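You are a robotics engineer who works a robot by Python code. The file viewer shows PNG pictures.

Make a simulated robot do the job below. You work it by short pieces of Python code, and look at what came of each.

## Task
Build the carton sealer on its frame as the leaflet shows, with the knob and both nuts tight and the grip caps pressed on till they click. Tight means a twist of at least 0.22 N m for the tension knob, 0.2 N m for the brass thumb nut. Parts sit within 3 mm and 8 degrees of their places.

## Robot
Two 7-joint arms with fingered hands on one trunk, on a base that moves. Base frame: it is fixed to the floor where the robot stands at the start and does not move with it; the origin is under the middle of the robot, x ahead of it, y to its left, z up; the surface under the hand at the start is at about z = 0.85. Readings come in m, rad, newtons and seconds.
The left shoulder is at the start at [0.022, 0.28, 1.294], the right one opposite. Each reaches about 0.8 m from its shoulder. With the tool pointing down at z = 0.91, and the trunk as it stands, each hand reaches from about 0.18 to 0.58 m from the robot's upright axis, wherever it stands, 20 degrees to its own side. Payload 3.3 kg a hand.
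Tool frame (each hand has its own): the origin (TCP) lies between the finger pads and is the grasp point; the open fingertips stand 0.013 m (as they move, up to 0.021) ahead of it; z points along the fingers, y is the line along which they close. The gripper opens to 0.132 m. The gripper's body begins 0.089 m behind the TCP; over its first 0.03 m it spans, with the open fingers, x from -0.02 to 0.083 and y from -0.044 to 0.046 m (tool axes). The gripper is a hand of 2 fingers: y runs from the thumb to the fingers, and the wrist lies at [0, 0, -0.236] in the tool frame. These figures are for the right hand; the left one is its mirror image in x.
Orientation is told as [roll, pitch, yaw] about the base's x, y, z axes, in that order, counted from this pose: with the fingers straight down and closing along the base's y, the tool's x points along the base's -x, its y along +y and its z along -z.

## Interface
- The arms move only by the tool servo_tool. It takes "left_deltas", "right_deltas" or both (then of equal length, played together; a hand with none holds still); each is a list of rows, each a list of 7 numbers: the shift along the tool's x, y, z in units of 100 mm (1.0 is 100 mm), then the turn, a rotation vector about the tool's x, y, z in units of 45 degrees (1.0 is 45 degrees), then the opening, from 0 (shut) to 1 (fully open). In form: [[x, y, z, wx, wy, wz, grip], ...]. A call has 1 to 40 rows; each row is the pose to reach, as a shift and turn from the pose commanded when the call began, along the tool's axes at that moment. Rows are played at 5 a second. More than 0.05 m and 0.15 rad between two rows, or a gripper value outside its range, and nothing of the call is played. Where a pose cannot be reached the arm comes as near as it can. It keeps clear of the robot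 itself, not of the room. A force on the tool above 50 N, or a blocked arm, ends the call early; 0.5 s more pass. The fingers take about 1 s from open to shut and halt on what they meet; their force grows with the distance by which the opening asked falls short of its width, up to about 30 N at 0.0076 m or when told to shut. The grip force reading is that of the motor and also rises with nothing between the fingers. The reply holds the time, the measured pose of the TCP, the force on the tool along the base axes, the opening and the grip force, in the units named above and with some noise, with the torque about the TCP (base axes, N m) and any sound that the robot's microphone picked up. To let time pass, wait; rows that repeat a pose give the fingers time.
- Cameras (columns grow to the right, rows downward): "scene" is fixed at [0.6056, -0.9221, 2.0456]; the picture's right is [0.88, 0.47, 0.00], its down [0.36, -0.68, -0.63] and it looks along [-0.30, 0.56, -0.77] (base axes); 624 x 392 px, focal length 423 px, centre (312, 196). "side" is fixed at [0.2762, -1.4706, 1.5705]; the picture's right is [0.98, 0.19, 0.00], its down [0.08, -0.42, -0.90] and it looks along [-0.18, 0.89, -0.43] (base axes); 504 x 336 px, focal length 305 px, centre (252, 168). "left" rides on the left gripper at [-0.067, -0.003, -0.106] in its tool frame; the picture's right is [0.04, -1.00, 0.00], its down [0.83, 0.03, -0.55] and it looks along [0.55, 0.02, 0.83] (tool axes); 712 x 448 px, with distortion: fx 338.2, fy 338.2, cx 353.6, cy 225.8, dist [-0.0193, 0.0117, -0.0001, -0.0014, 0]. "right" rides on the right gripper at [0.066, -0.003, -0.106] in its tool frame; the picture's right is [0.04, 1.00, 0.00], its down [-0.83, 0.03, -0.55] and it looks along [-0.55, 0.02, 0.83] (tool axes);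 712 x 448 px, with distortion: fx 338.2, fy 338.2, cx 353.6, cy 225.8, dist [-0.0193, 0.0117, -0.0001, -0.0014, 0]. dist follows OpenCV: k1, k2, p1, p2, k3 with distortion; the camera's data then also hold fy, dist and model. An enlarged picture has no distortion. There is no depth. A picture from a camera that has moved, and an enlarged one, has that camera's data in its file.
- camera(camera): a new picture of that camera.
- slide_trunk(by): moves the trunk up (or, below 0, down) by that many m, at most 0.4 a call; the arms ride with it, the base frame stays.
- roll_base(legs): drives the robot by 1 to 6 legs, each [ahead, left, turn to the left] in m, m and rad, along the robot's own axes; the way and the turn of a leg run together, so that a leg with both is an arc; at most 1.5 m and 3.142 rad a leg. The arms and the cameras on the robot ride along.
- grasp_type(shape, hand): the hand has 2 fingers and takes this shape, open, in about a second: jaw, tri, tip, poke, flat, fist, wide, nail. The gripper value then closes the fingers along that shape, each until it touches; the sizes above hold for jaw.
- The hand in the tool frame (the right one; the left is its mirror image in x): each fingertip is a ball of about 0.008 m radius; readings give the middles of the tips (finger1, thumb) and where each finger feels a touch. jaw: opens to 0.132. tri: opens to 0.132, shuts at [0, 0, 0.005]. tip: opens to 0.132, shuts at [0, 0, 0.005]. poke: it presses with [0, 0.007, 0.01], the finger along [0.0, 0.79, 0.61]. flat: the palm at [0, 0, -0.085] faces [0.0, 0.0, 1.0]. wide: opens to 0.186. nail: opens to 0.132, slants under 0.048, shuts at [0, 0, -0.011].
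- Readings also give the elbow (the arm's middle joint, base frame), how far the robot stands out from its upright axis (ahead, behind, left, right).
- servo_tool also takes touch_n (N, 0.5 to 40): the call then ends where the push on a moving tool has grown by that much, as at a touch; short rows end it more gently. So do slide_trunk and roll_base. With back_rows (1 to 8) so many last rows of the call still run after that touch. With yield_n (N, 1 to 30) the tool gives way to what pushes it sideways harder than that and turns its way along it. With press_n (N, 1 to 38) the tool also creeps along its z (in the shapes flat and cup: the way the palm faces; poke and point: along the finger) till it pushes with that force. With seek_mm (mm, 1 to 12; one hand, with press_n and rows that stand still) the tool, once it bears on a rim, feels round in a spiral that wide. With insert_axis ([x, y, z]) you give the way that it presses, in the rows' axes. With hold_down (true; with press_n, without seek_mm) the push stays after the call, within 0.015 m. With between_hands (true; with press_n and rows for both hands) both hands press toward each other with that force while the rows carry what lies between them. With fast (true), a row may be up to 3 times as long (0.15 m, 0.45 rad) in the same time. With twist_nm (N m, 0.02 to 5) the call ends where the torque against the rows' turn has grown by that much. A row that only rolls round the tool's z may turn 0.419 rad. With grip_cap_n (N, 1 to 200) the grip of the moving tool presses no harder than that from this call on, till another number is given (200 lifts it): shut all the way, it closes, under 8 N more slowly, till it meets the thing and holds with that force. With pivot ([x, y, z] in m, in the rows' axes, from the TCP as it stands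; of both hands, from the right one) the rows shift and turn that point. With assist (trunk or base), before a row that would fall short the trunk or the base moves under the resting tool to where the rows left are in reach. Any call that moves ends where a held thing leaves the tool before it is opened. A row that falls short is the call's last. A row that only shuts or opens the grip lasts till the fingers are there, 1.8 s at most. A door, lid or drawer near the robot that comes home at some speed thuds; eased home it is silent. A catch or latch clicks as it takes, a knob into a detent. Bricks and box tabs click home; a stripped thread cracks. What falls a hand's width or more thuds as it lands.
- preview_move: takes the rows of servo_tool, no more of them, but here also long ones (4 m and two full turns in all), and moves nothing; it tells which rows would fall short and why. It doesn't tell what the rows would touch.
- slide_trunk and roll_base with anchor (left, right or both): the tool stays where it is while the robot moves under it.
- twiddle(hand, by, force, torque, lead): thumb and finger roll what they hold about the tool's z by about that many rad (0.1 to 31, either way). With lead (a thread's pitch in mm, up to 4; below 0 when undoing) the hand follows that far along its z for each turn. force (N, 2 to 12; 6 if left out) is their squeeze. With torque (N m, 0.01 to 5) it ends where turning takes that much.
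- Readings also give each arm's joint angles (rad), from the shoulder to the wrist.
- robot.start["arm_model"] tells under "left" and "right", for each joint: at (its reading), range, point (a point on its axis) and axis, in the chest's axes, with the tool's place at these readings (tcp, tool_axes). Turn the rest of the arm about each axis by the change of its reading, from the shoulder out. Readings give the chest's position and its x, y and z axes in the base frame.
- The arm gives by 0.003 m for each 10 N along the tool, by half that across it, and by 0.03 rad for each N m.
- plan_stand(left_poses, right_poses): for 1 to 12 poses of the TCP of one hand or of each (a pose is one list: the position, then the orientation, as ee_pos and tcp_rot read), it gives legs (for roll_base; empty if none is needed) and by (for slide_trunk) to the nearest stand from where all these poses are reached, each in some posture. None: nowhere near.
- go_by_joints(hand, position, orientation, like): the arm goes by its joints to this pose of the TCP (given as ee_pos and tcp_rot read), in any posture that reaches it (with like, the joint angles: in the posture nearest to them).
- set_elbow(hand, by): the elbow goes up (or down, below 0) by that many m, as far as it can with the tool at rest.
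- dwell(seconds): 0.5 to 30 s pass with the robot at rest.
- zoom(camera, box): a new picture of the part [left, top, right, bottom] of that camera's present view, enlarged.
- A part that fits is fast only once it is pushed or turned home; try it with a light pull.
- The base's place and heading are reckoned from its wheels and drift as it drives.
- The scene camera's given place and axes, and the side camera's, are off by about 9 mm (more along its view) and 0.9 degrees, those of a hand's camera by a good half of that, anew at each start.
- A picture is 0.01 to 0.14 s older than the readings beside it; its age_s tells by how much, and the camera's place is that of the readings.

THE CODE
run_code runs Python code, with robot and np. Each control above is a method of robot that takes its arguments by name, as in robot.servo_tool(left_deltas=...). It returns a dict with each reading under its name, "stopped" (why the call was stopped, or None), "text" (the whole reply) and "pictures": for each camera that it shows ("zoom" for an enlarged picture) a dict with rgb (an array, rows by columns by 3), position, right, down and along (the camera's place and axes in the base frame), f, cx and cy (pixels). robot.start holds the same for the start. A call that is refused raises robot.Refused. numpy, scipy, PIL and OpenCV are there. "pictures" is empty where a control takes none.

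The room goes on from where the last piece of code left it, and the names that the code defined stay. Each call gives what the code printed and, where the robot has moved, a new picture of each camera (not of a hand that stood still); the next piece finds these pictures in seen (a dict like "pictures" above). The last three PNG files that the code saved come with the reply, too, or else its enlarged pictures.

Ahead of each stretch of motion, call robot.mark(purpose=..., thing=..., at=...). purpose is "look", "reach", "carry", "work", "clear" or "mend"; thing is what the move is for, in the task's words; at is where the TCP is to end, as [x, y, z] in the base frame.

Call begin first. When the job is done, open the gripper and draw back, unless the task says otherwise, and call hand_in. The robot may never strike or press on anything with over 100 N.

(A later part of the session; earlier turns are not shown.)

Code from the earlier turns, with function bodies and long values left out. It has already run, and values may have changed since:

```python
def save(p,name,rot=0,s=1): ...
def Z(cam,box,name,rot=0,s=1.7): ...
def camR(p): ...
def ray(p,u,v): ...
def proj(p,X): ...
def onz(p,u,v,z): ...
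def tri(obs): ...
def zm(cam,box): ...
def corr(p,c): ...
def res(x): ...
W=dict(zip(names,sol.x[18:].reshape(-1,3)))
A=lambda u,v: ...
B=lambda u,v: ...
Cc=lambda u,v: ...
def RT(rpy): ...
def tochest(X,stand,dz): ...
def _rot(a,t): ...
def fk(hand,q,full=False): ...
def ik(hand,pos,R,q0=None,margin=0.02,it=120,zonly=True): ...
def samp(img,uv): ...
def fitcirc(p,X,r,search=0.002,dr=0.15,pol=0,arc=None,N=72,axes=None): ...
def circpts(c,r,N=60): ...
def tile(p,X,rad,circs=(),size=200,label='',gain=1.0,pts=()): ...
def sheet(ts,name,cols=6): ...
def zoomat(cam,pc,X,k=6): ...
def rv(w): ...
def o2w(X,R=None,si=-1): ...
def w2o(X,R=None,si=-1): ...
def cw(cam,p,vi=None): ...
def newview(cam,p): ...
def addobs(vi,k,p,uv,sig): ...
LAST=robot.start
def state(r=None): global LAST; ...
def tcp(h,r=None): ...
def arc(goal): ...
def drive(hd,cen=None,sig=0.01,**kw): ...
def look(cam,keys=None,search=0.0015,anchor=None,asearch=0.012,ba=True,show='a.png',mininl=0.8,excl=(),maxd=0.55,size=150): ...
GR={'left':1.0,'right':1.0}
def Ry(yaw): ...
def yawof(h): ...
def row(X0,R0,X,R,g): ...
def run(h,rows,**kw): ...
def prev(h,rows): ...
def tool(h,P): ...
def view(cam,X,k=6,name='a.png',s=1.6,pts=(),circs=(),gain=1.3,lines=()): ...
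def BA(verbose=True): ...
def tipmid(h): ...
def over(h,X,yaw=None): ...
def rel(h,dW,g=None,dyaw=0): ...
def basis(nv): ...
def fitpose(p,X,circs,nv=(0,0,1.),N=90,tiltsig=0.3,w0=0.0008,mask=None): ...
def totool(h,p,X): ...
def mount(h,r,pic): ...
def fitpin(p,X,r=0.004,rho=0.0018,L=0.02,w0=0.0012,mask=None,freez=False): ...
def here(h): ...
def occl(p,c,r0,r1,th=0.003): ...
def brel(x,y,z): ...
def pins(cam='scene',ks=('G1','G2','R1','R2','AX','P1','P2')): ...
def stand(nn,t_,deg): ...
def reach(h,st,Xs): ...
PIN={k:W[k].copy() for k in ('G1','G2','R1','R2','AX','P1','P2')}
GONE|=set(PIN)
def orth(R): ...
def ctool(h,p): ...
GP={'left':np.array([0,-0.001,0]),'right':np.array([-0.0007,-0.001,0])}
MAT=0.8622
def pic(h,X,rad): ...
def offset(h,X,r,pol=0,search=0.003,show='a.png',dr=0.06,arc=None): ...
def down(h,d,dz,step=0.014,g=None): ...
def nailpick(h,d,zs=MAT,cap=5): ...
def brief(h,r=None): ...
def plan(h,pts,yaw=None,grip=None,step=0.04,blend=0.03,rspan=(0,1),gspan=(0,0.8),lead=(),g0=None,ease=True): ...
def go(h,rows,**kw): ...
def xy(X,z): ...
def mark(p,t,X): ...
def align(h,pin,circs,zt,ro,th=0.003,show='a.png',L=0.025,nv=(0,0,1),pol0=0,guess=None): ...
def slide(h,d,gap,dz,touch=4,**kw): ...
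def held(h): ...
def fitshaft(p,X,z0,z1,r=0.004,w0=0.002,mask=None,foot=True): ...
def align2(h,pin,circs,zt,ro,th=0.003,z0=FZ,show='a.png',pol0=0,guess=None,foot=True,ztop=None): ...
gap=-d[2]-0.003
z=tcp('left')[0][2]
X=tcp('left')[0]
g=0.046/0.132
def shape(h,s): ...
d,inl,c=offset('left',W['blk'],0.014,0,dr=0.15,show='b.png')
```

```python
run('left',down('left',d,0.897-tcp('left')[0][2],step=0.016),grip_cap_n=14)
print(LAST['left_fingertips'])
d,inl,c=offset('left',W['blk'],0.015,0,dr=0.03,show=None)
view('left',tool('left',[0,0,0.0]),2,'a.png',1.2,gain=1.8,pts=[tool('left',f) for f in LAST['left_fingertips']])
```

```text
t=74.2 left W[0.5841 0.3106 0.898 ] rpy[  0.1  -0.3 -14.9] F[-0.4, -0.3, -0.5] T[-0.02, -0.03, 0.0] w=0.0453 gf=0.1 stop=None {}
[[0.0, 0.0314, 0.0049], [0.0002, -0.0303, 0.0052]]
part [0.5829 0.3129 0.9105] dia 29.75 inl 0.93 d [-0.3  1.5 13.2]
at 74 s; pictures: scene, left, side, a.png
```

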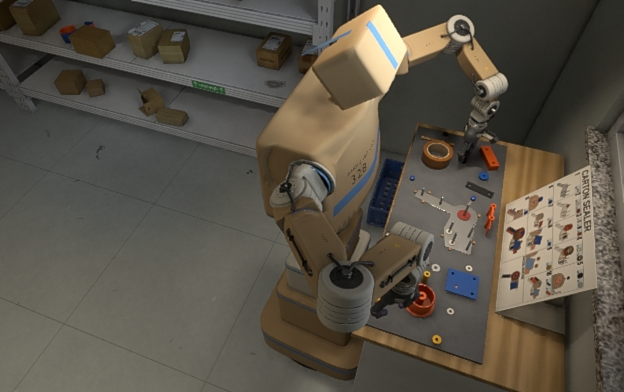

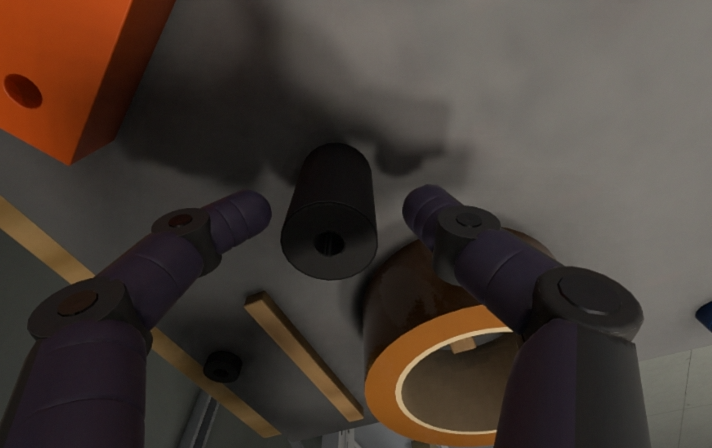

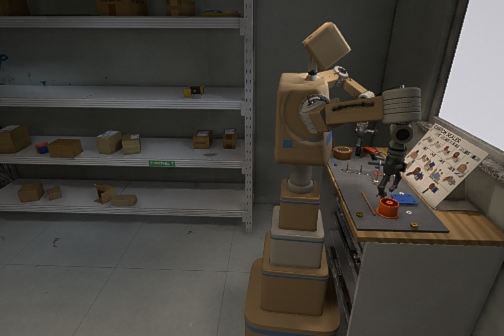

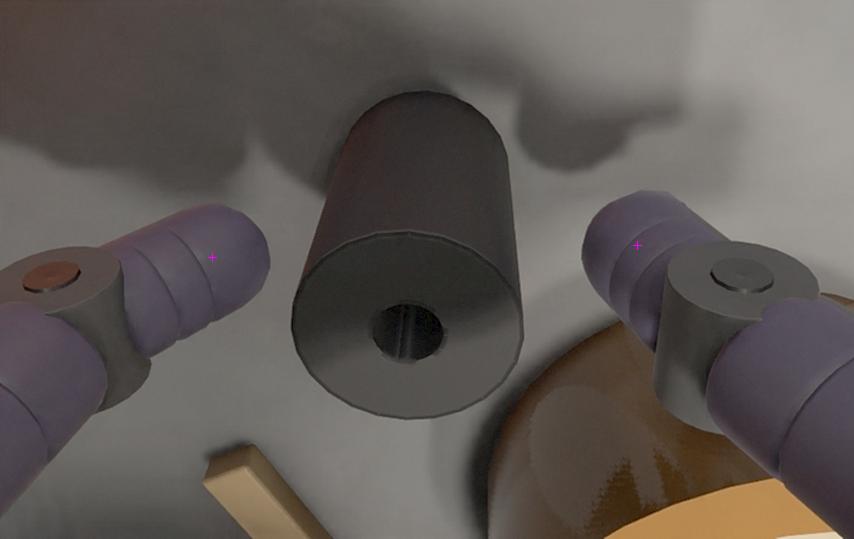

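```python
dd=[d[0]*.8,d[1]*.8,0]
run('left',[rel('left',dd,0.036/0.132)]+[rel('left',dd,0.0)]*3,grip_cap_n=12)
assert held('left'); GONE.add('blk'); X=tcp('left')[0]; LB=X[2]-MAT; print('bottom below TCP',LB)
mark('carry','black roller',xy(PIN['R2'],0.8672+LB))
go('left',plan('left',[xy(X,1.0),xy(PIN['R2'],1.005),xy(PIN['R2'],0.9264+LB+0.02)],yaw=-15,lead=(0.008,),blend=0.05))
view('left',tool('left',[0,0,0.02]),2,'a.png',1.4,gain=1.8)
```

```text
t=75.9 left W[0.5831 0.3142 0.8979] rpy[  0.1  -0.3 -14.9] F[0.0, -0.3, -0.3] T[-0.02, -0.01, 0.0] w=0.0267 gf=11.8 stop=None {'left_mean force': [0.2, -0.1, -0.05], 'left_touch': [[0.0006, 0.0143, 0.0038], [-0.0015, -0.0143, 0.0035]]}
bottom below TCP 0.03569662779791549
t=79.8 left W[ 0.6547 -0.0676  0.9823] rpy[  0.2   0.1 -15.4] F[-0.2, 0.0, -0.4] T[0.02, -0.03, 0.04] w=0.0255 gf=11.8 stop=None {'left_touch': [[0.001, 0.0144, 0.0044], [-0.0016, -0.0144, 0.0043]]}
at 80 s; pictures: scene, left, side, a.png
```

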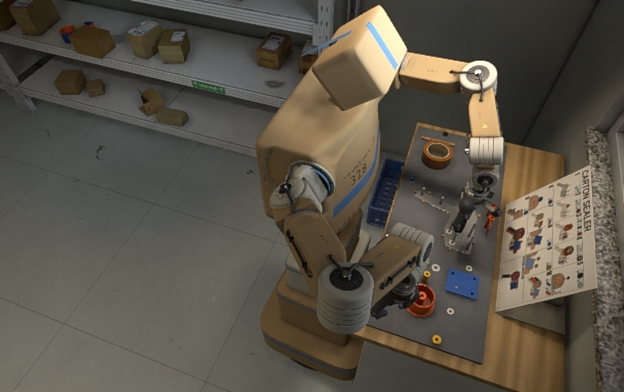

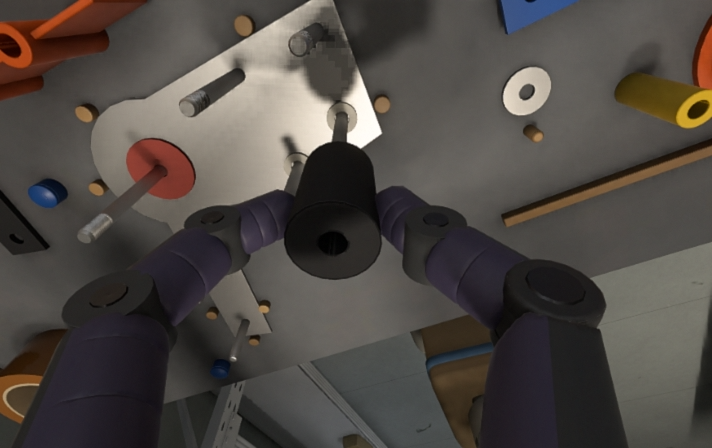

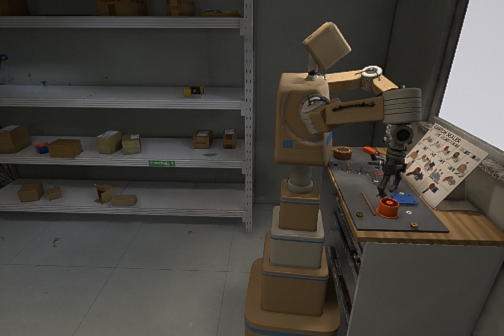

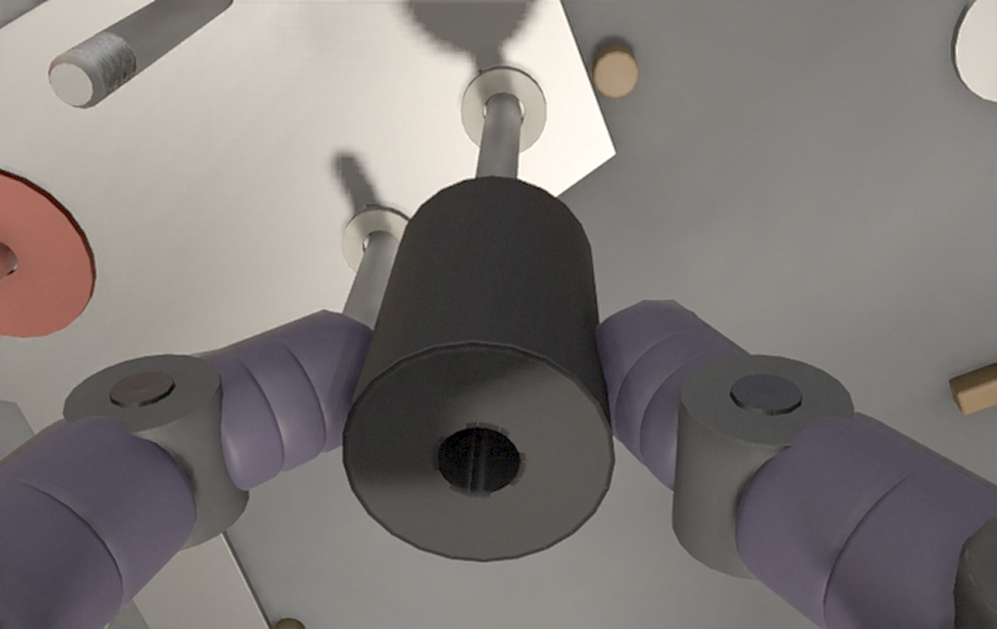

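```python
LAY={k:W[k].copy() for k in PIN}; print(LAY)
def framefit(h,ks=('AX','P1','P2'),search=0.0025,show=None,rot=True,mininl=0.75):
    got={};ts=[]; full=cw(h,robot.camera(camera=h)['pictures'][h]); H,Wd=full['rgb'].shape[:2]
    for k in ks:
        u=proj(full,PIN[k])
        if not(12<u[0]<Wd-12 and 12<u[1]<H-12): continue
        p=cw(h,zoomat(h,full,PIN[k],6 if np.linalg.norm(PIN[k]-full['position'])>0.1 else 4))
        if k[0] in 'RG': c,inl=fitpin(p,PIN[k],w0=search,L=0.012); rr=0.0023; ok=inl>mininl
        else: c,rr,inl,_=fitcirc(p,PIN[k],0.003,search,0.06,0); ok=inl>mininl and abs(rr/0.003-1)<0.06
        if ok: got[k]=c
        ts.append(tile(p,PIN[k],0.008,[(c,rr)],size=165,label=f"{k} {inl:.2f}{'' if ok else ' X'}",gain=1.4))
    if show and ts: sheet(ts,show,7)
    A=np.array([LAY[k][:2] for k in got]);B=np.array([got[k][:2] for k in got]); a,b=A.mean(0),B.mean(0)
    num=np.sum((A-a)[:,0]*(B-b)[:,1]-(A-a)[:,1]*(B-b)[:,0]); den=np.sum((A-a)**2); t=num/(den+(0.0002/0.005)**2) if rot else 0
    Rm=np.array([[np.cos(t),-np.sin(t)],[np.sin(t),np.cos(t)]]); out={k:np.r_[Rm@(LAY[k][:2]-a)+b,LAY[k][2]] for k in LAY}
    print('frame from',{k:((got[k]-out[k])[:2]*1000).round(1).tolist() for k in got},'shift',((b-a)*1000).round(1),'rot',round(t*1000,1)); return out
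def heldcyl(h,r,ltop,lbot,rh=0.0045,show='b.png',polh=-1):
    """upright cylinder in the fingers; ltop, lbot: ends above / below the TCP"""
    p=pic(h,tool(h,[0,0,(lbot-ltop)/2]),max(r*1.6,0.03)); Xt,R=ctool(h,p); g=Xt+R@GP[h]
    ct,rr,i1,_=fitcirc(p,g+[0,0,ltop],r,0.003,0.04,0); cb,i2=fitshaft(p,ct,Xt[2]-lbot,Xt[2]-lbot+0.012,r=r,w0=0.0015); cb[2]=Xt[2]-lbot
    print('top',(R.T@(ct-Xt)*1000).round(1),round(rr*2000,2),round(i1,2),'bottom',(R.T@(cb-Xt)*1000).round(1),round(i2,2))
    if show: save(tile(p,(ct+cb)/2,max(r*1.6,0.028),[(ct,rr),(cb,r)],size=380,gain=1.8),show)
    return ct,cb
F=framefit('left',show='a.png')
ct,cb=heldcyl('left',0.015,0.0483-LB,LB)
q=pic('left',xy(F['R2'],0.875),0.015); Xs,i2=fitshaft(q,F['R2'],0.868,0.885,foot=False,w0=0.001); print(F['R2'],Xs,i2)
d=F['R2']-cb; print(d*1000)
```

```text
{'G1': array([0.5023, 0.0788, 0.9051]), 'G2': array([0.572 , 0.0706, 0.9051]), 'R1': array([ 0.6331, -0.0294,  0.9264]), 'R2': array([ 0.6548, -0.0668,  0.9264]), 'AX': array([0.6586, 0.0605, 0.9462]), 'P1': array([ 0.6962, -0.0171,  0.9383]), 'P2': array([ 0.7037, -0.0687,  0.9383])}
frame from {'AX': [-0.1, 0.2], 'P1': [0.0, -0.0], 'P2': [0.1, -0.2]} shift [0.4 1.6] rot 2.9
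top [  0.9  -0.6 -12.6] 30.04 0.93 bottom [ 0.6 -0.7 35.7] 1.0
[ 0.6553 -0.0653  0.9264] [ 0.655  -0.0653  0.9264] 0.8125
[  1.3828   1.0336 -19.6021]
at 80 s; pictures: a.png, b.png
```

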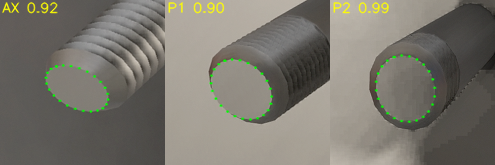

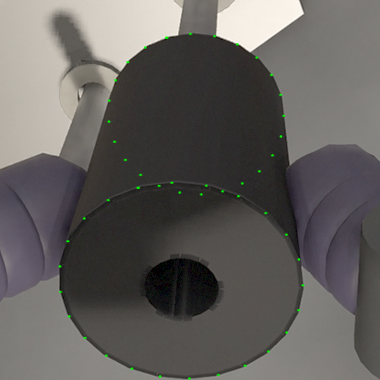

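```python
z=tcp('left')[0][2]
slide('left',d,-d[2],0.8672+LB-0.001-z,touch=5)
view('left',tool('left',[0,0,0.02]),2,'a.png',1.0,gain=1.8)
```

```text
t=84.1 left W[ 0.6565 -0.0676  0.9044] rpy[  0.2   0.2 -15.4] F[-0.4, 0.1, 1.2] T[0.02, 0.01, -0.01] w=0.026 gf=12.1 stop=stopped in row 17 (left hand): the force on the tool changed by as much as was asked; the commanded pose now l {'left_touch': [[0.0011, 0.014, 0.0042], [-0.0008, -0.014, 0.0035]]}
at 84 s; pictures: scene, left, side, a.png
```

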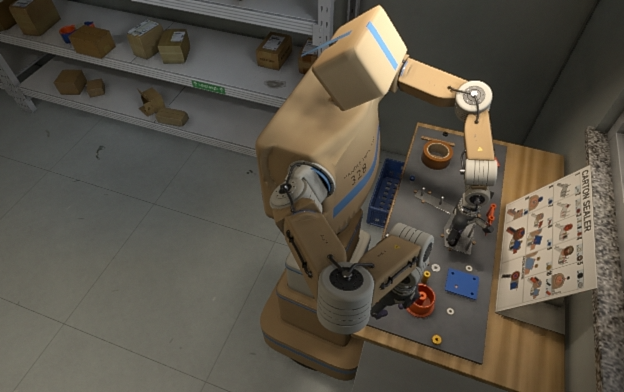

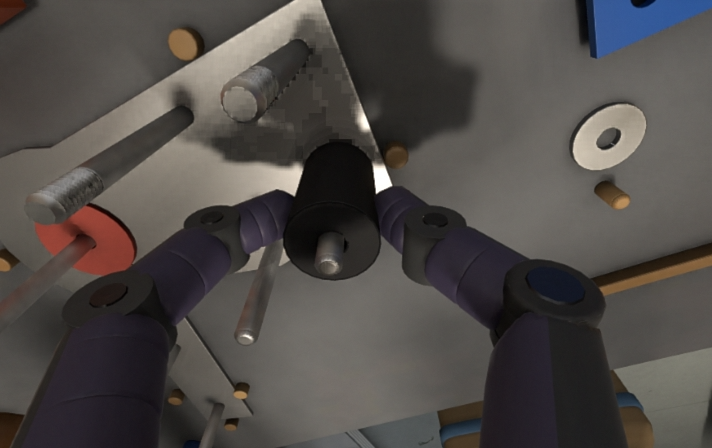

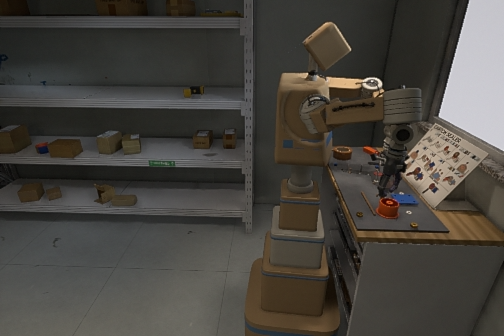

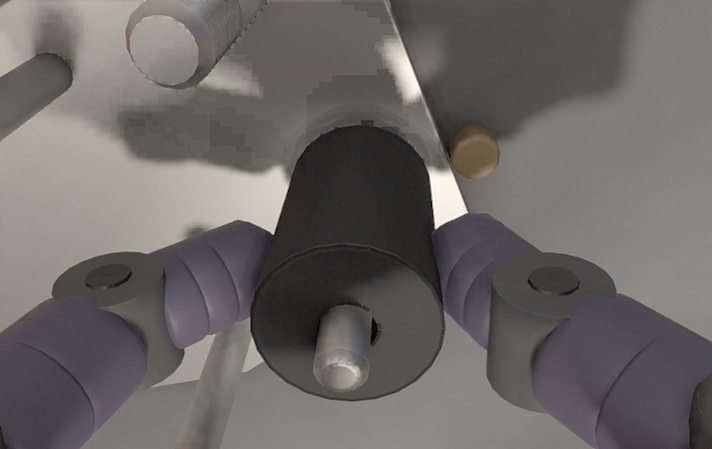

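```python
FZ=0.8654
for k in PIN: PIN[k]=LAY[k]+[0.0004,0.0005,0]
X=tcp('left')[0]; g=0.042/0.132; park=brel(0.29,0.27,1.01)
mark('clear','black roller',park)
rows=[rel('left',[0,0,0],g),rel('left',[0,0,0.002],g)]+plan('left',[xy(X,1.01),park],yaw=4,grip=1.0,g0=g,lead=(0.015,),step=0.042,blend=0.05,rspan=(0.3,1),gspan=(0.35,1))
go('left',rows,grip_cap_n=30)
SR=stand(0.238,-0.035,7); SLc=stand(0.238,-0.035,-7)
print(reach('right',SR,[(*W[k][:2],z) for k,z in [('brass',.89),('brass',1.0),('hub',.89),('hub',1.0),('w2',.858),('w2',.97),('w3',.858),('w3',.97),('sw',.858),('AX',.89),('AX',1.03),('R1',.89),('R2',.92)]]))
mark('reach','brass roller',xy(W['brass'],0.9))
drive(SR[2],SR[:2],sig=0.005)
look('right',anchor=['brass'],asearch=0.008,search=0.002,show='a.png',ba=False)
look('left',anchor=['tape'],asearch=0.008,search=0.002,show=None)
print(tcp('right')[0],tcp('left')[0])
```

```text
t=88.2 left W[0.5285 0.1267 1.0085] rpy[-0.2 -0.2  4.1] F[-0.3, -0.6, -0.8] T[0.01, -0.01, 0.02] w=0.1319 gf=0.0 stop=None {}
[0, 0, 0, 0, 0, 0, 0, 0, 0, 0, 0, 0, 0]
None [0.2436, 0.0019, 0.272] 90.0
anchor brass [0.5 1.7 0. ] 18.1 1.0
right view 15 ['w2', 'w3', 'sw', 'nut2', 'brass', 'h1', 'pg5', 'pg6', 'pg7']
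anchor tape [-0.3  1.4  0. ] 76.2 0.93
left view 16 ['tape', 'pg1']
BA med 0.27 out [] drift [-3.5  0.2 -0.   0.  -0.  -5.4] view [-0.1 -0.  -0.2  0.6  0.2 -0.3]
[ 0.6065 -0.2126  1.0209] [0.4491 0.3392 1.0064]
at 90 s; pictures: scene, right, left, side, a.png
```

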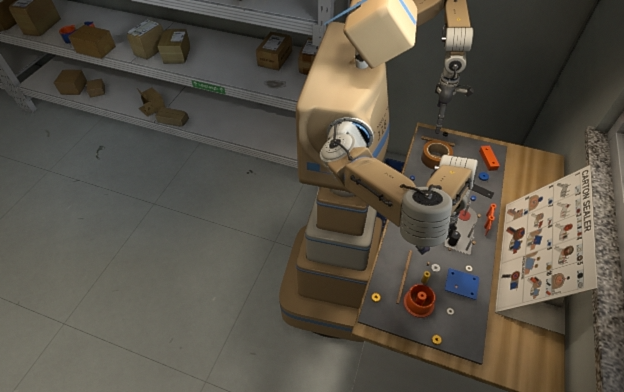

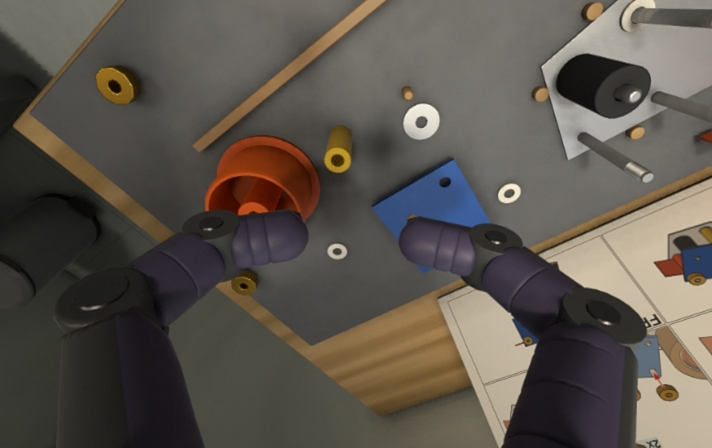

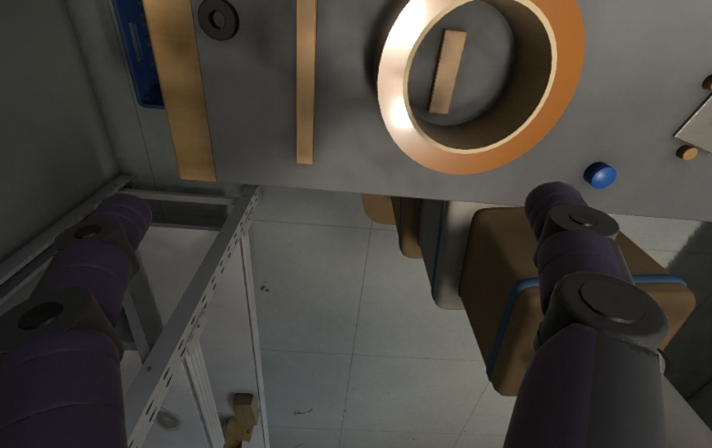

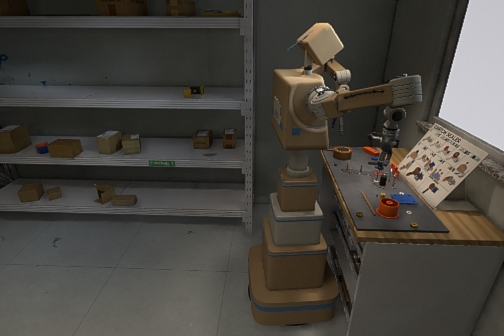

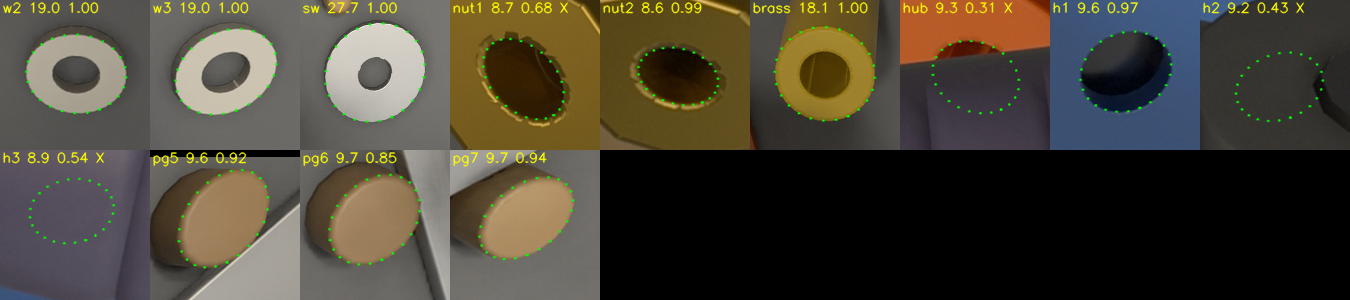

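```python
shape('right','jaw')
go('right',plan('right',[xy(W['brass'],0.975),xy(W['brass'],0.935)],yaw=-45,grip=0.036/0.132,step=0.018,blend=0.03,gspan=(0,0.7)),grip_cap_n=30)
print(LAST['right_fingertips'])
d,inl,c=offset('right',W['brass'],0.009,1,show=None); assert inl>0.8
run('right',down('right',d,0.898-tcp('right')[0][2],step=0.016))
d,inl,c=offset('right',W['brass'],0.009,1,show=None); print(LAST['right_fingertips'])
view('right',tool('right',[0,0,0.0]),2,'a.png',1.0,gain=1.5,pts=[tool('right',f) for f in LAST['right_fingertips']])
```

```text
t=93.4 right W[ 0.62   -0.2349  0.9351] rpy[ -0.2   0.1 -44.7] F[0.3, -0.6, -0.3] T[-0.02, 0.01, 0.02] w=0.0347 gf=0.1 stop=None {}
[[-0.0003, 0.0247, 0.0052], [-0.0006, -0.0263, 0.0048]]
part [ 0.6224 -0.2372  0.9104] dia 18.14 inl 0.83 d [  1.2  -1.2 -24.8]
t=94.7 right W[ 0.6212 -0.2366  0.8976] rpy[ -0.2   0.1 -44.7] F[-0.4, -0.1, -0.5] T[0.01, -0.01, 0.0] w=0.0354 gf=0.1 stop=None {}
part [ 0.6205 -0.2377  0.9104] dia 18.31 inl 0.68 d [ 0.9  0.7 12.7]
[[-0.0003, 0.0247, 0.0052], [-0.0006, -0.0263, 0.0048]]
at 95 s; pictures: scene, right, side, a.png
```

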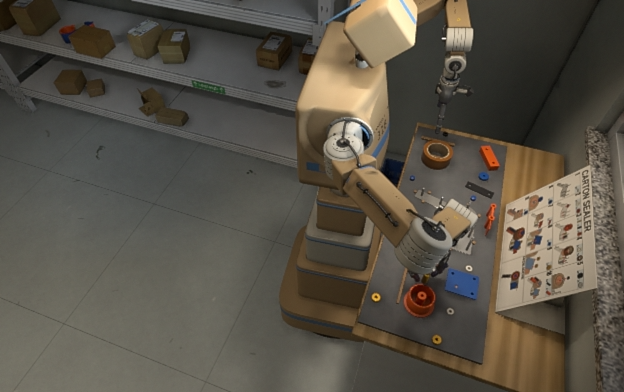

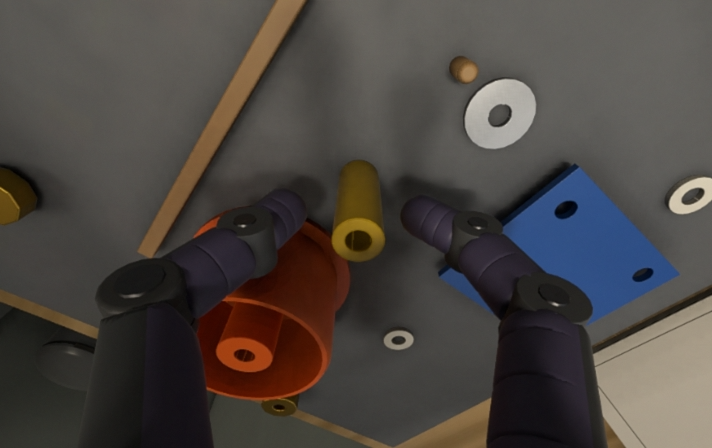

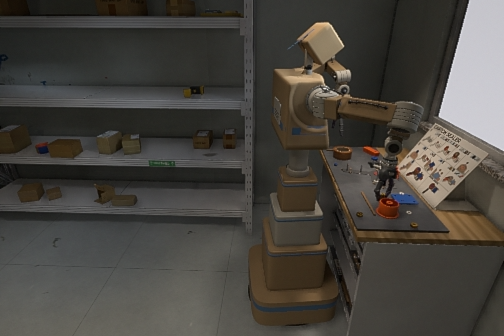

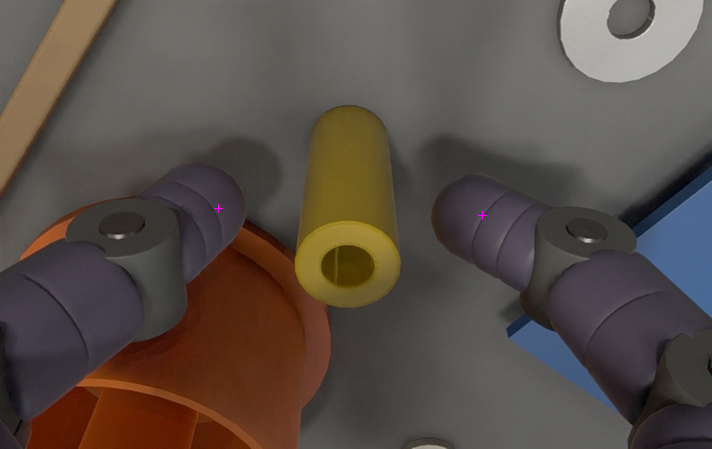

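```python
dd=[d[0]*1.3,d[1]*1.3,0]
run('right',[rel('right',dd,0.025/0.132)]+[rel('right',dd,0.0)]*3,grip_cap_n=12)
assert held('right'); GONE.add('brass'); X=tcp('right')[0]; LB=X[2]-MAT; print('bottom below TCP',LB)
mark('carry','brass roller',xy(PIN['R1'],0.8684+LB))
go('right',plan('right',[xy(X,0.995),xy(PIN['R1'],1.0),xy(PIN['R1'],0.9264+LB+0.016)],yaw=-42,lead=(0.008,),blend=0.045))
F=framefit('right',ks=('AX','P1','P2','R2'),show='a.png')
ct,cb=heldcyl('right',0.009,0.0483-LB,LB)
q=pic('right',xy(F['R1'],0.885),0.015); Xs,i2=fitshaft(q,F['R1'],0.868,0.90,foot=False,w0=0.001); print(F['R1'],Xs,i2)
d=F['R1']-cb; print(d*1000)
```

```text
t=96.4 right W[ 0.6206 -0.2374  0.8973] rpy[ -0.2   0.1 -44.7] F[0.9, 0.0, -0.1] T[-0.01, 0.02, 0.02] w=0.0146 gf=12.1 stop=None {'right_mean force': [-0.16, -0.26, 0.25], 'right_touch': [[0.0016, 0.0099, 0.0039], [-0.0007, -0.0071, 0.0041]]}
bottom below TCP 0.0350973772078117
t=99.5 right W[ 0.6365 -0.0282  0.9771] rpy[  0.4  -0.2 -42.6] F[0.5, -0.2, 0.3] T[-0.01, -0.01, 0.0] w=0.0145 gf=11.6 stop=None {'right_touch': [[-0.0002, 0.01, 0.0033], [-0.001, -0.0056, 0.0044]]}
frame from {'AX': [0.0, -0.3], 'P2': [-0.0, 0.3]} shift [-0.4 -0.2] rot 4.7
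top [ -1.4   1.2 -13.2] 18.53 0.6 bottom [-2.1 -0.3 35.1] 0.79
[ 0.6329 -0.0299  0.9264] [ 0.6336 -0.0299  0.9264] 0.9791666666666666
[ -4.3264   1.5292 -15.0077]
at 100 s; pictures: scene, right, side, a.png, b.png
```

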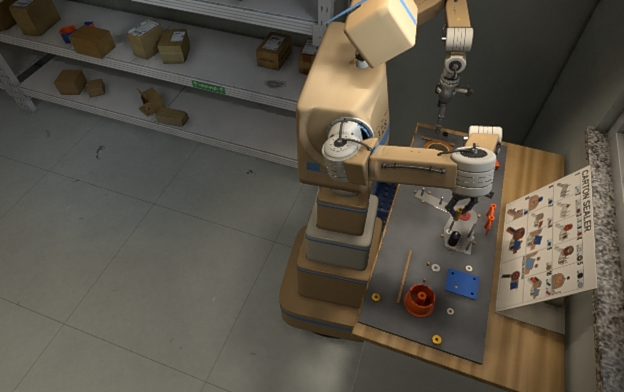

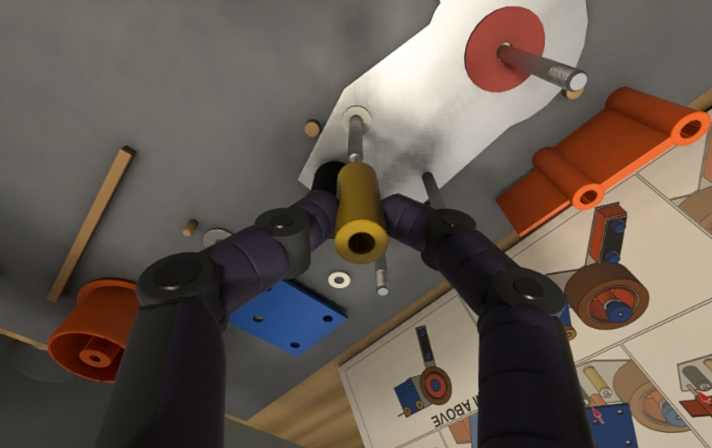

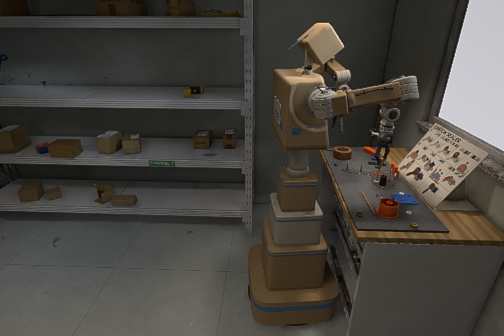

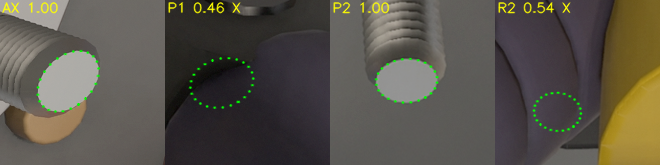

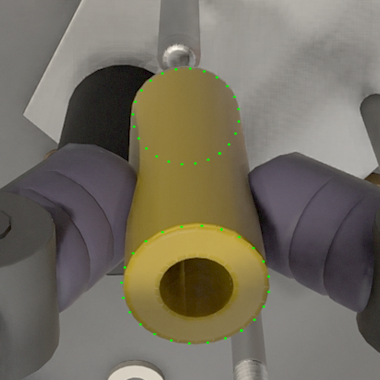

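```python
p=pic('right',tool('right',[0,0,0.012]),0.032); Xt,R=ctool('right',p)
ch,rr,inl,_=fitcirc(p,ct,0.0045,0.002,0.08,-1); print('hole',(R.T@(ch-Xt)*1000).round(2),rr*2000,inl)
c5,nv,inl=fitpose(p,ch,[(0.0045,0,-1),(0.009,0,0)]); print((R.T@(c5-Xt)*1000).round(2),np.degrees(nv[:2]),inl)
Xp,inl=fitpin(pic('right',PIN['R1'],0.012),F['R1'],L=0.02,w0=0.001); print(Xp,inl,F['R1'])
print('axis lean (world, deg)',np.degrees((ch-cb)[:2]/0.0483))
view('right',tool('right',[0,0,0.02]),3,'a.png',1.4,circs=[(ch,0.0045),(ch,0.009),(cb,0.009),(Xp,0.0023)])
view('side',cb,6,'b.png',2,pts=[cb,ch,Xp],gain=1.6)
```

```text
hole [ -1.58   1.32 -13.18] 9.356254541721558 1.0
[ -0.03   1.24 -15.12] [-0.0089  1.7237] 0.8055555555555556
[ 0.6332 -0.0297  0.9264] 0.8857142857142857 [ 0.6329 -0.0299  0.9264]
axis lean (world, deg) [0.3742 1.6125]
at 100 s; pictures: a.png, b.png
```

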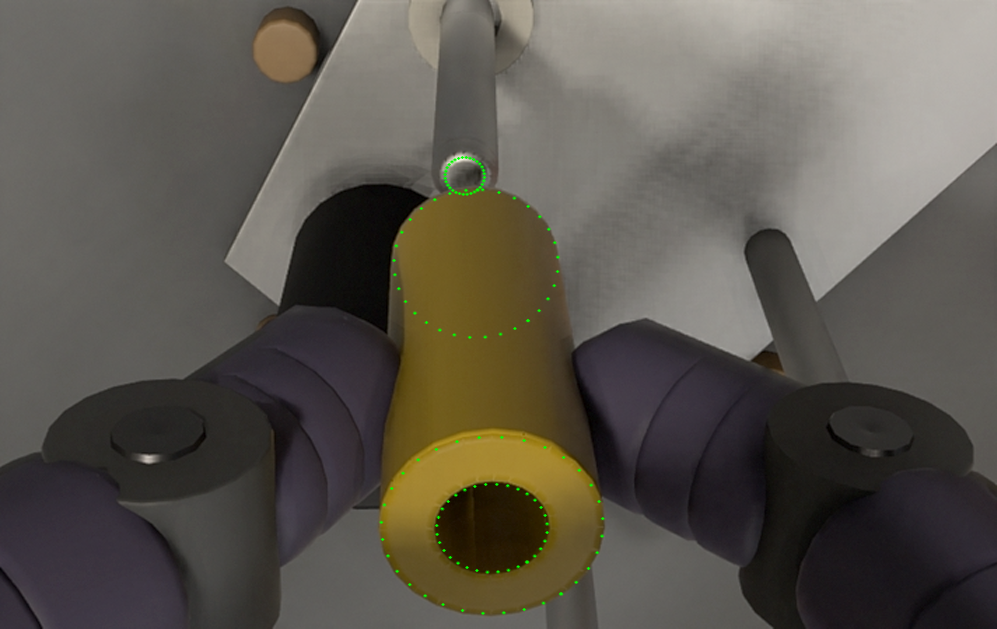

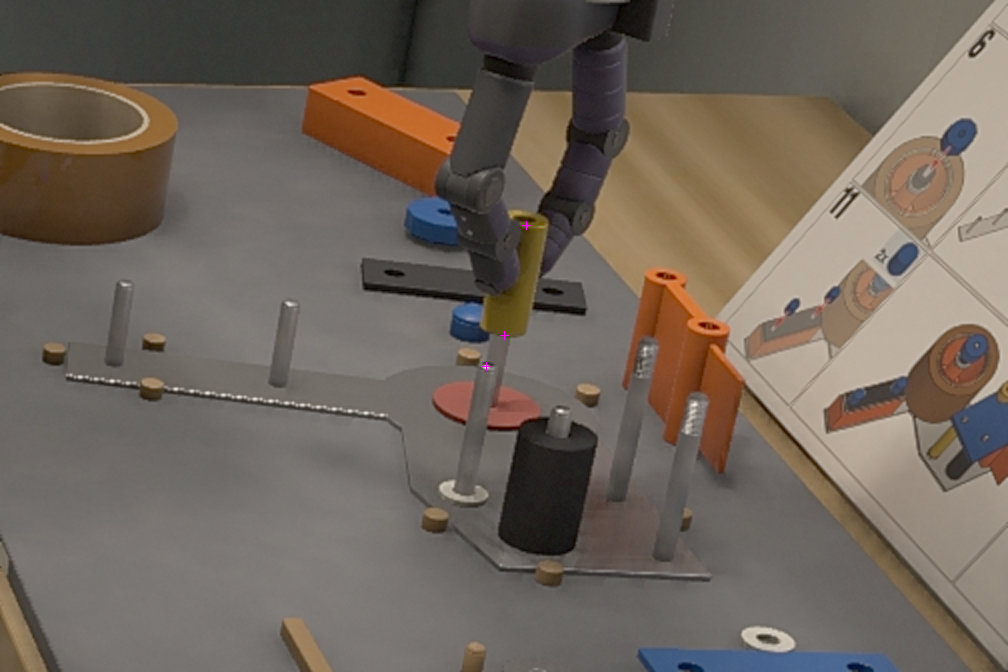

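```python
LB-=0.0029
ct,cb=heldcyl('right',0.009,0.0483-LB,LB,show=None)
ax=(ct-cb)/np.linalg.norm(ct-cb); print(np.degrees(ax[:2]),(Xp-cb)*1000)
def fixrows(h,point,dW,w,dzs,first=None):
    """rows that turn the held thing by w (world rotvec) about 'point', shift it by dW, and go down by dzs"""
    X0,R0=tcp(h); Xc=ctool(h,here(h))[0]; arm=Xc-point; Rw=rv(w); rows=[]
    for i,z in enumerate(dzs):
        f=1 if first is None else min(1,(i+1)/first); Rf=rv(np.array(w)*f)
        rows.append(row(X0,R0,X0+(Rf@arm-arm)+np.array([dW[0]*f,dW[1]*f,z]),Rf@R0,GR[h]))
    return rows
def zlist(gap,dz,st=0.005):
    zs=list(np.linspace(0,-gap+0.002,max(2,int(np.ceil((gap-0.002)/0.005))+1))[1:])+[-gap-0.001,-gap-0.004]; zs=[z for z in zs if z>dz+0.001]
    return zs+list(np.linspace(zs[-1],dz,max(2,int(np.ceil((zs[-1]-dz)/st))+1))[1:])
d=Xp-cb; w=np.cross(ax,[0,0,1.]); z=tcp('right')[0][2]
run('right',fixrows('right',cb,d,w,zlist(-d[2],0.8684+LB-0.0015-z),first=2),touch_n=5)
view('side',xy(Xp,0.9),6,'a.png',1.6,gain=1.6)
```

```text
top [  0.8   1.1 -16.1] 17.92 0.61 bottom [-0.6 -0.3 32.2] 0.89
[-0.4864  2.1474] [ -2.773    0.7268 -17.9077]
t=103.5 right W[ 0.634  -0.0274  0.9025] rpy[  1.4   1.6 -42.4] F[-0.4, -1.6, 3.7] T[-0.04, -0.06, 0.0] w=0.0137 gf=11.9 stop=None {'right_touch': [[-0.0004, 0.0098, 0.004], [-0.001, -0.0072, 0.0037]]}
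at 103 s; pictures: scene, right, side, a.png
```

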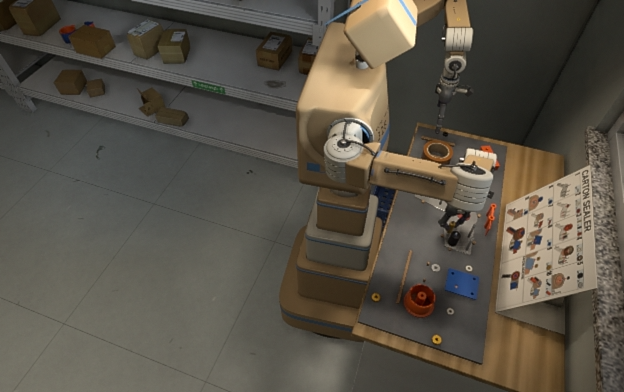

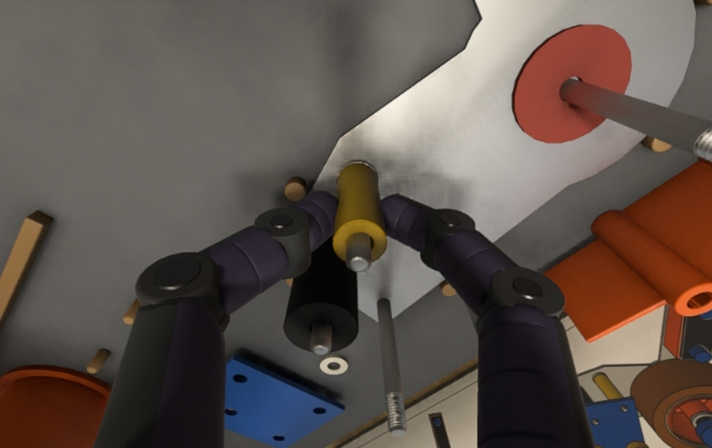

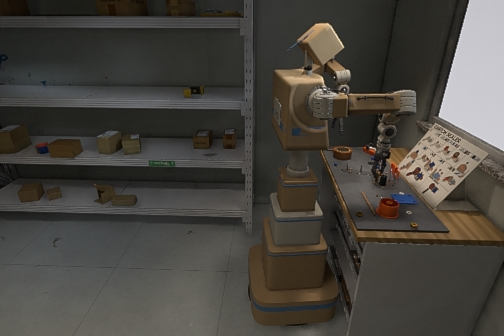

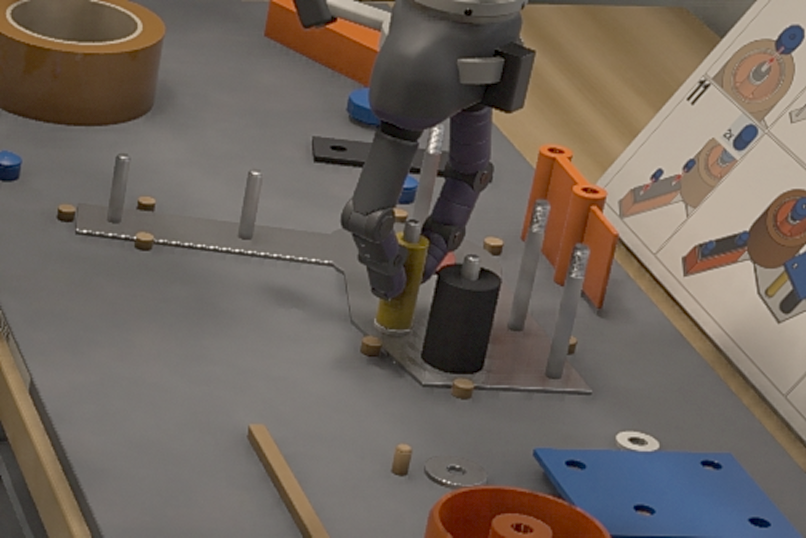

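```python
X=tcp('right')[0]; g=0.030/0.132
mark('clear','brass roller',xy(X,0.98))
rows=[rel('right',[0,0,0],g),rel('right',[0,0,0.002],g)]+[rel('right',[0,0,z],g) for z in (0.02,0.05)]
run('right',rows,grip_cap_n=30)
mark('reach','orange hub',xy(W['hub'],0.9))
go('right',plan('right',[xy(X,0.995),xy(W['hub'],0.995),xy(W['hub'],0.945)],yaw=-20,grip=0.096/0.132,step=0.042,blend=0.045,rspan=(0.15,0.9),gspan=(0.15,0.7)))
print(W['hub'],LAST['right_fingertips'])
d,inl,c=offset('right',W['hub'],0.0045,-1,show=None,dr=0.1)
p=pic('right',W['hub'],0.045)
for r0 in (0.011,0.035,0.0375): print(fitcirc(p,c,r0,0.0006,0.06 if r0<0.02 else 0.025,0))
view('right',W['hub'],1.8,'a.png',1.3,circs=[(c,0.0045),(c,0.0375)])
```

```text
t=105.4 right W[ 0.6324 -0.0297  0.9516] rpy[  1.4   1.7 -42.3] F[-0.1, -1.2, -0.3] T[-0.03, -0.03, 0.0] w=0.0321 gf=0.0 stop=None {}
t=108.4 right W[ 0.6313 -0.3122  0.9443] rpy[  0.2   0.2 -20.2] F[-0.3, -0.3, 0.2] T[-0.01, 0.0, 0.0] w=0.0927 gf=0.0 stop=None {}
[ 0.6308 -0.3146  0.9145] [[-0.0004, 0.0555, 0.0048], [0.0002, -0.0558, 0.0056]]
part [ 0.6324 -0.3131  0.9145] dia 9.08 inl 0.94 d [  0.    1.8 -27.8]
(array([ 0.6324, -0.3131,  0.9145]), np.float64(0.011935067576681654), np.float64(1.0), 0.23950681540869742)
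(array([ 0.6324, -0.3131,  0.9145]), np.float64(0.035340497226783035), np.float64(0.9444444444444444), 0.26249554057114194)
(array([ 0.6314, -0.3128,  0.9145]), np.float64(0.036286529509595336), np.float64(0.4722222222222222), 0.5200709617422388)
at 108 s; pictures: scene, right, side, a.png
```

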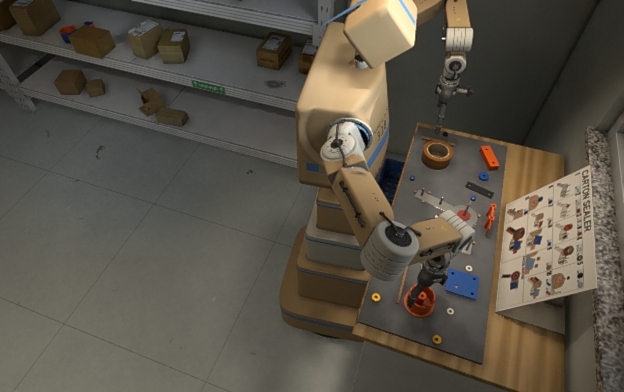

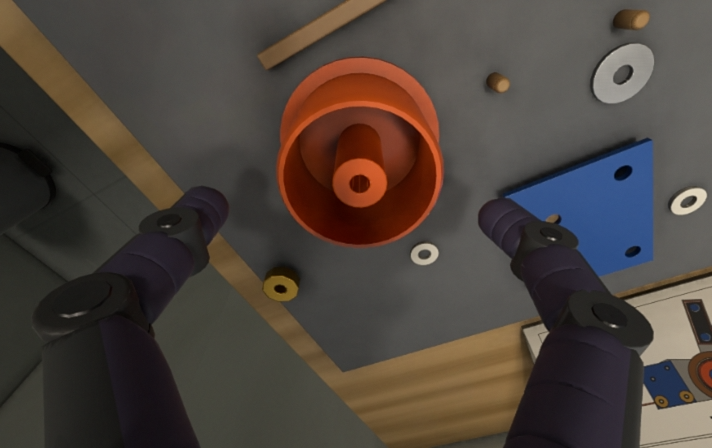

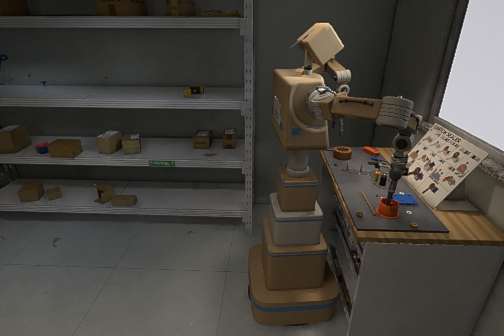

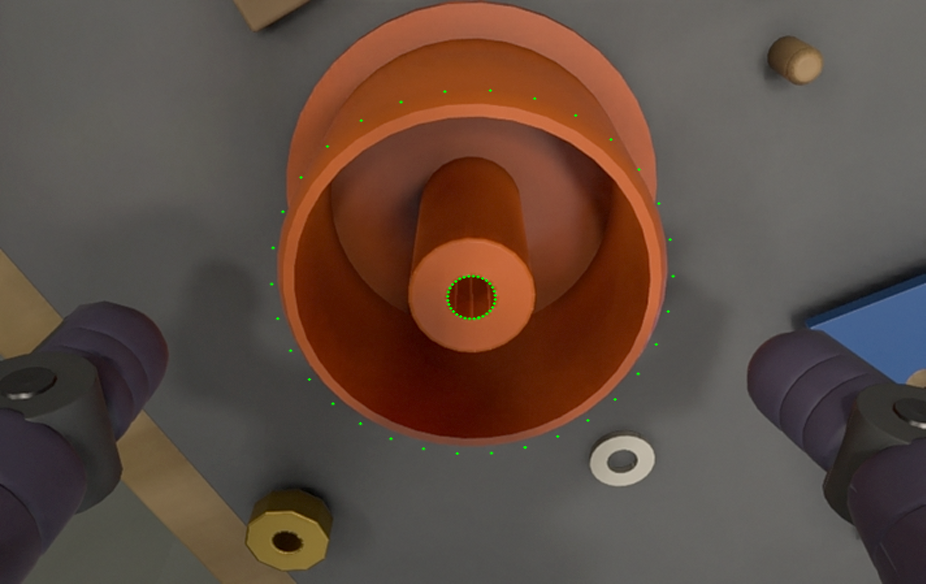

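```python
run('right',down('right',d,0.901-tcp('right')[0][2],step=0.016))
d,inl,c=offset('right',W['hub'],0.0119,0,show=None,dr=0.04); assert np.linalg.norm(d[:2])<0.004
dd=[d[0],d[1],0]
run('right',[rel('right',dd,0.08/0.132)]+[rel('right',dd,0.0)]*3,grip_cap_n=16)
assert held('right'); GONE.add('hub'); X=tcp('right')[0]; LB=X[2]-MAT; print('bottom below TCP',LB)
mark('carry','orange hub',xy(PIN['AX'],0.8684+LB))
go('right',plan('right',[xy(X,1.012),xy(PIN['AX'],1.015),xy(PIN['AX'],0.9462+LB+0.012)],yaw=-20,lead=(0.008,0.022),blend=0.04))
print(LAST['right_joint angles'])
view('side',xy(PIN['AX'],0.95),6,'b.png',1.8,gain=1.6)
```

```text
t=109.7 right W[ 0.6315 -0.3107  0.8999] rpy[  0.2   0.2 -20.2] F[-1.6, -0.6, -0.7] T[0.03, 0.01, 0.0] w=0.0927 gf=0.0 stop=None {}
part [ 0.6305 -0.314   0.9145] dia 24.04 inl 0.82 d [ 0.6 -1.4 14.8]
t=111.8 right W[ 0.6331 -0.3117  0.8991] rpy[  0.2   0.2 -20.2] F[-0.8, -0.6, -0.4] T[0.0, 0.0, 0.02] w=0.0665 gf=16.6 stop=None {'right_mean force': [0.21, 0.22, 0.15], 'right_touch': [[0.0007, 0.0346, 0.005], [0.0001, -0.0385, 0.0052]]}
bottom below TCP 0.036897142633109725
t=115.8 right W[0.6572 0.0588 0.9957] rpy[ -0.1  -0.2 -20. ] F[-0.1, 0.6, -0.9] T[0.0, -0.01, 0.02] w=0.0664 gf=16.0 stop=None {'right_touch': [[-0.0007, 0.0351, 0.0047], [0.0001, -0.0381, 0.0047]]}
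[1.836, -0.11, -1.984, 1.257, -1.227, 0.372, 1.993]
at 116 s; pictures: scene, right, side, b.png
```

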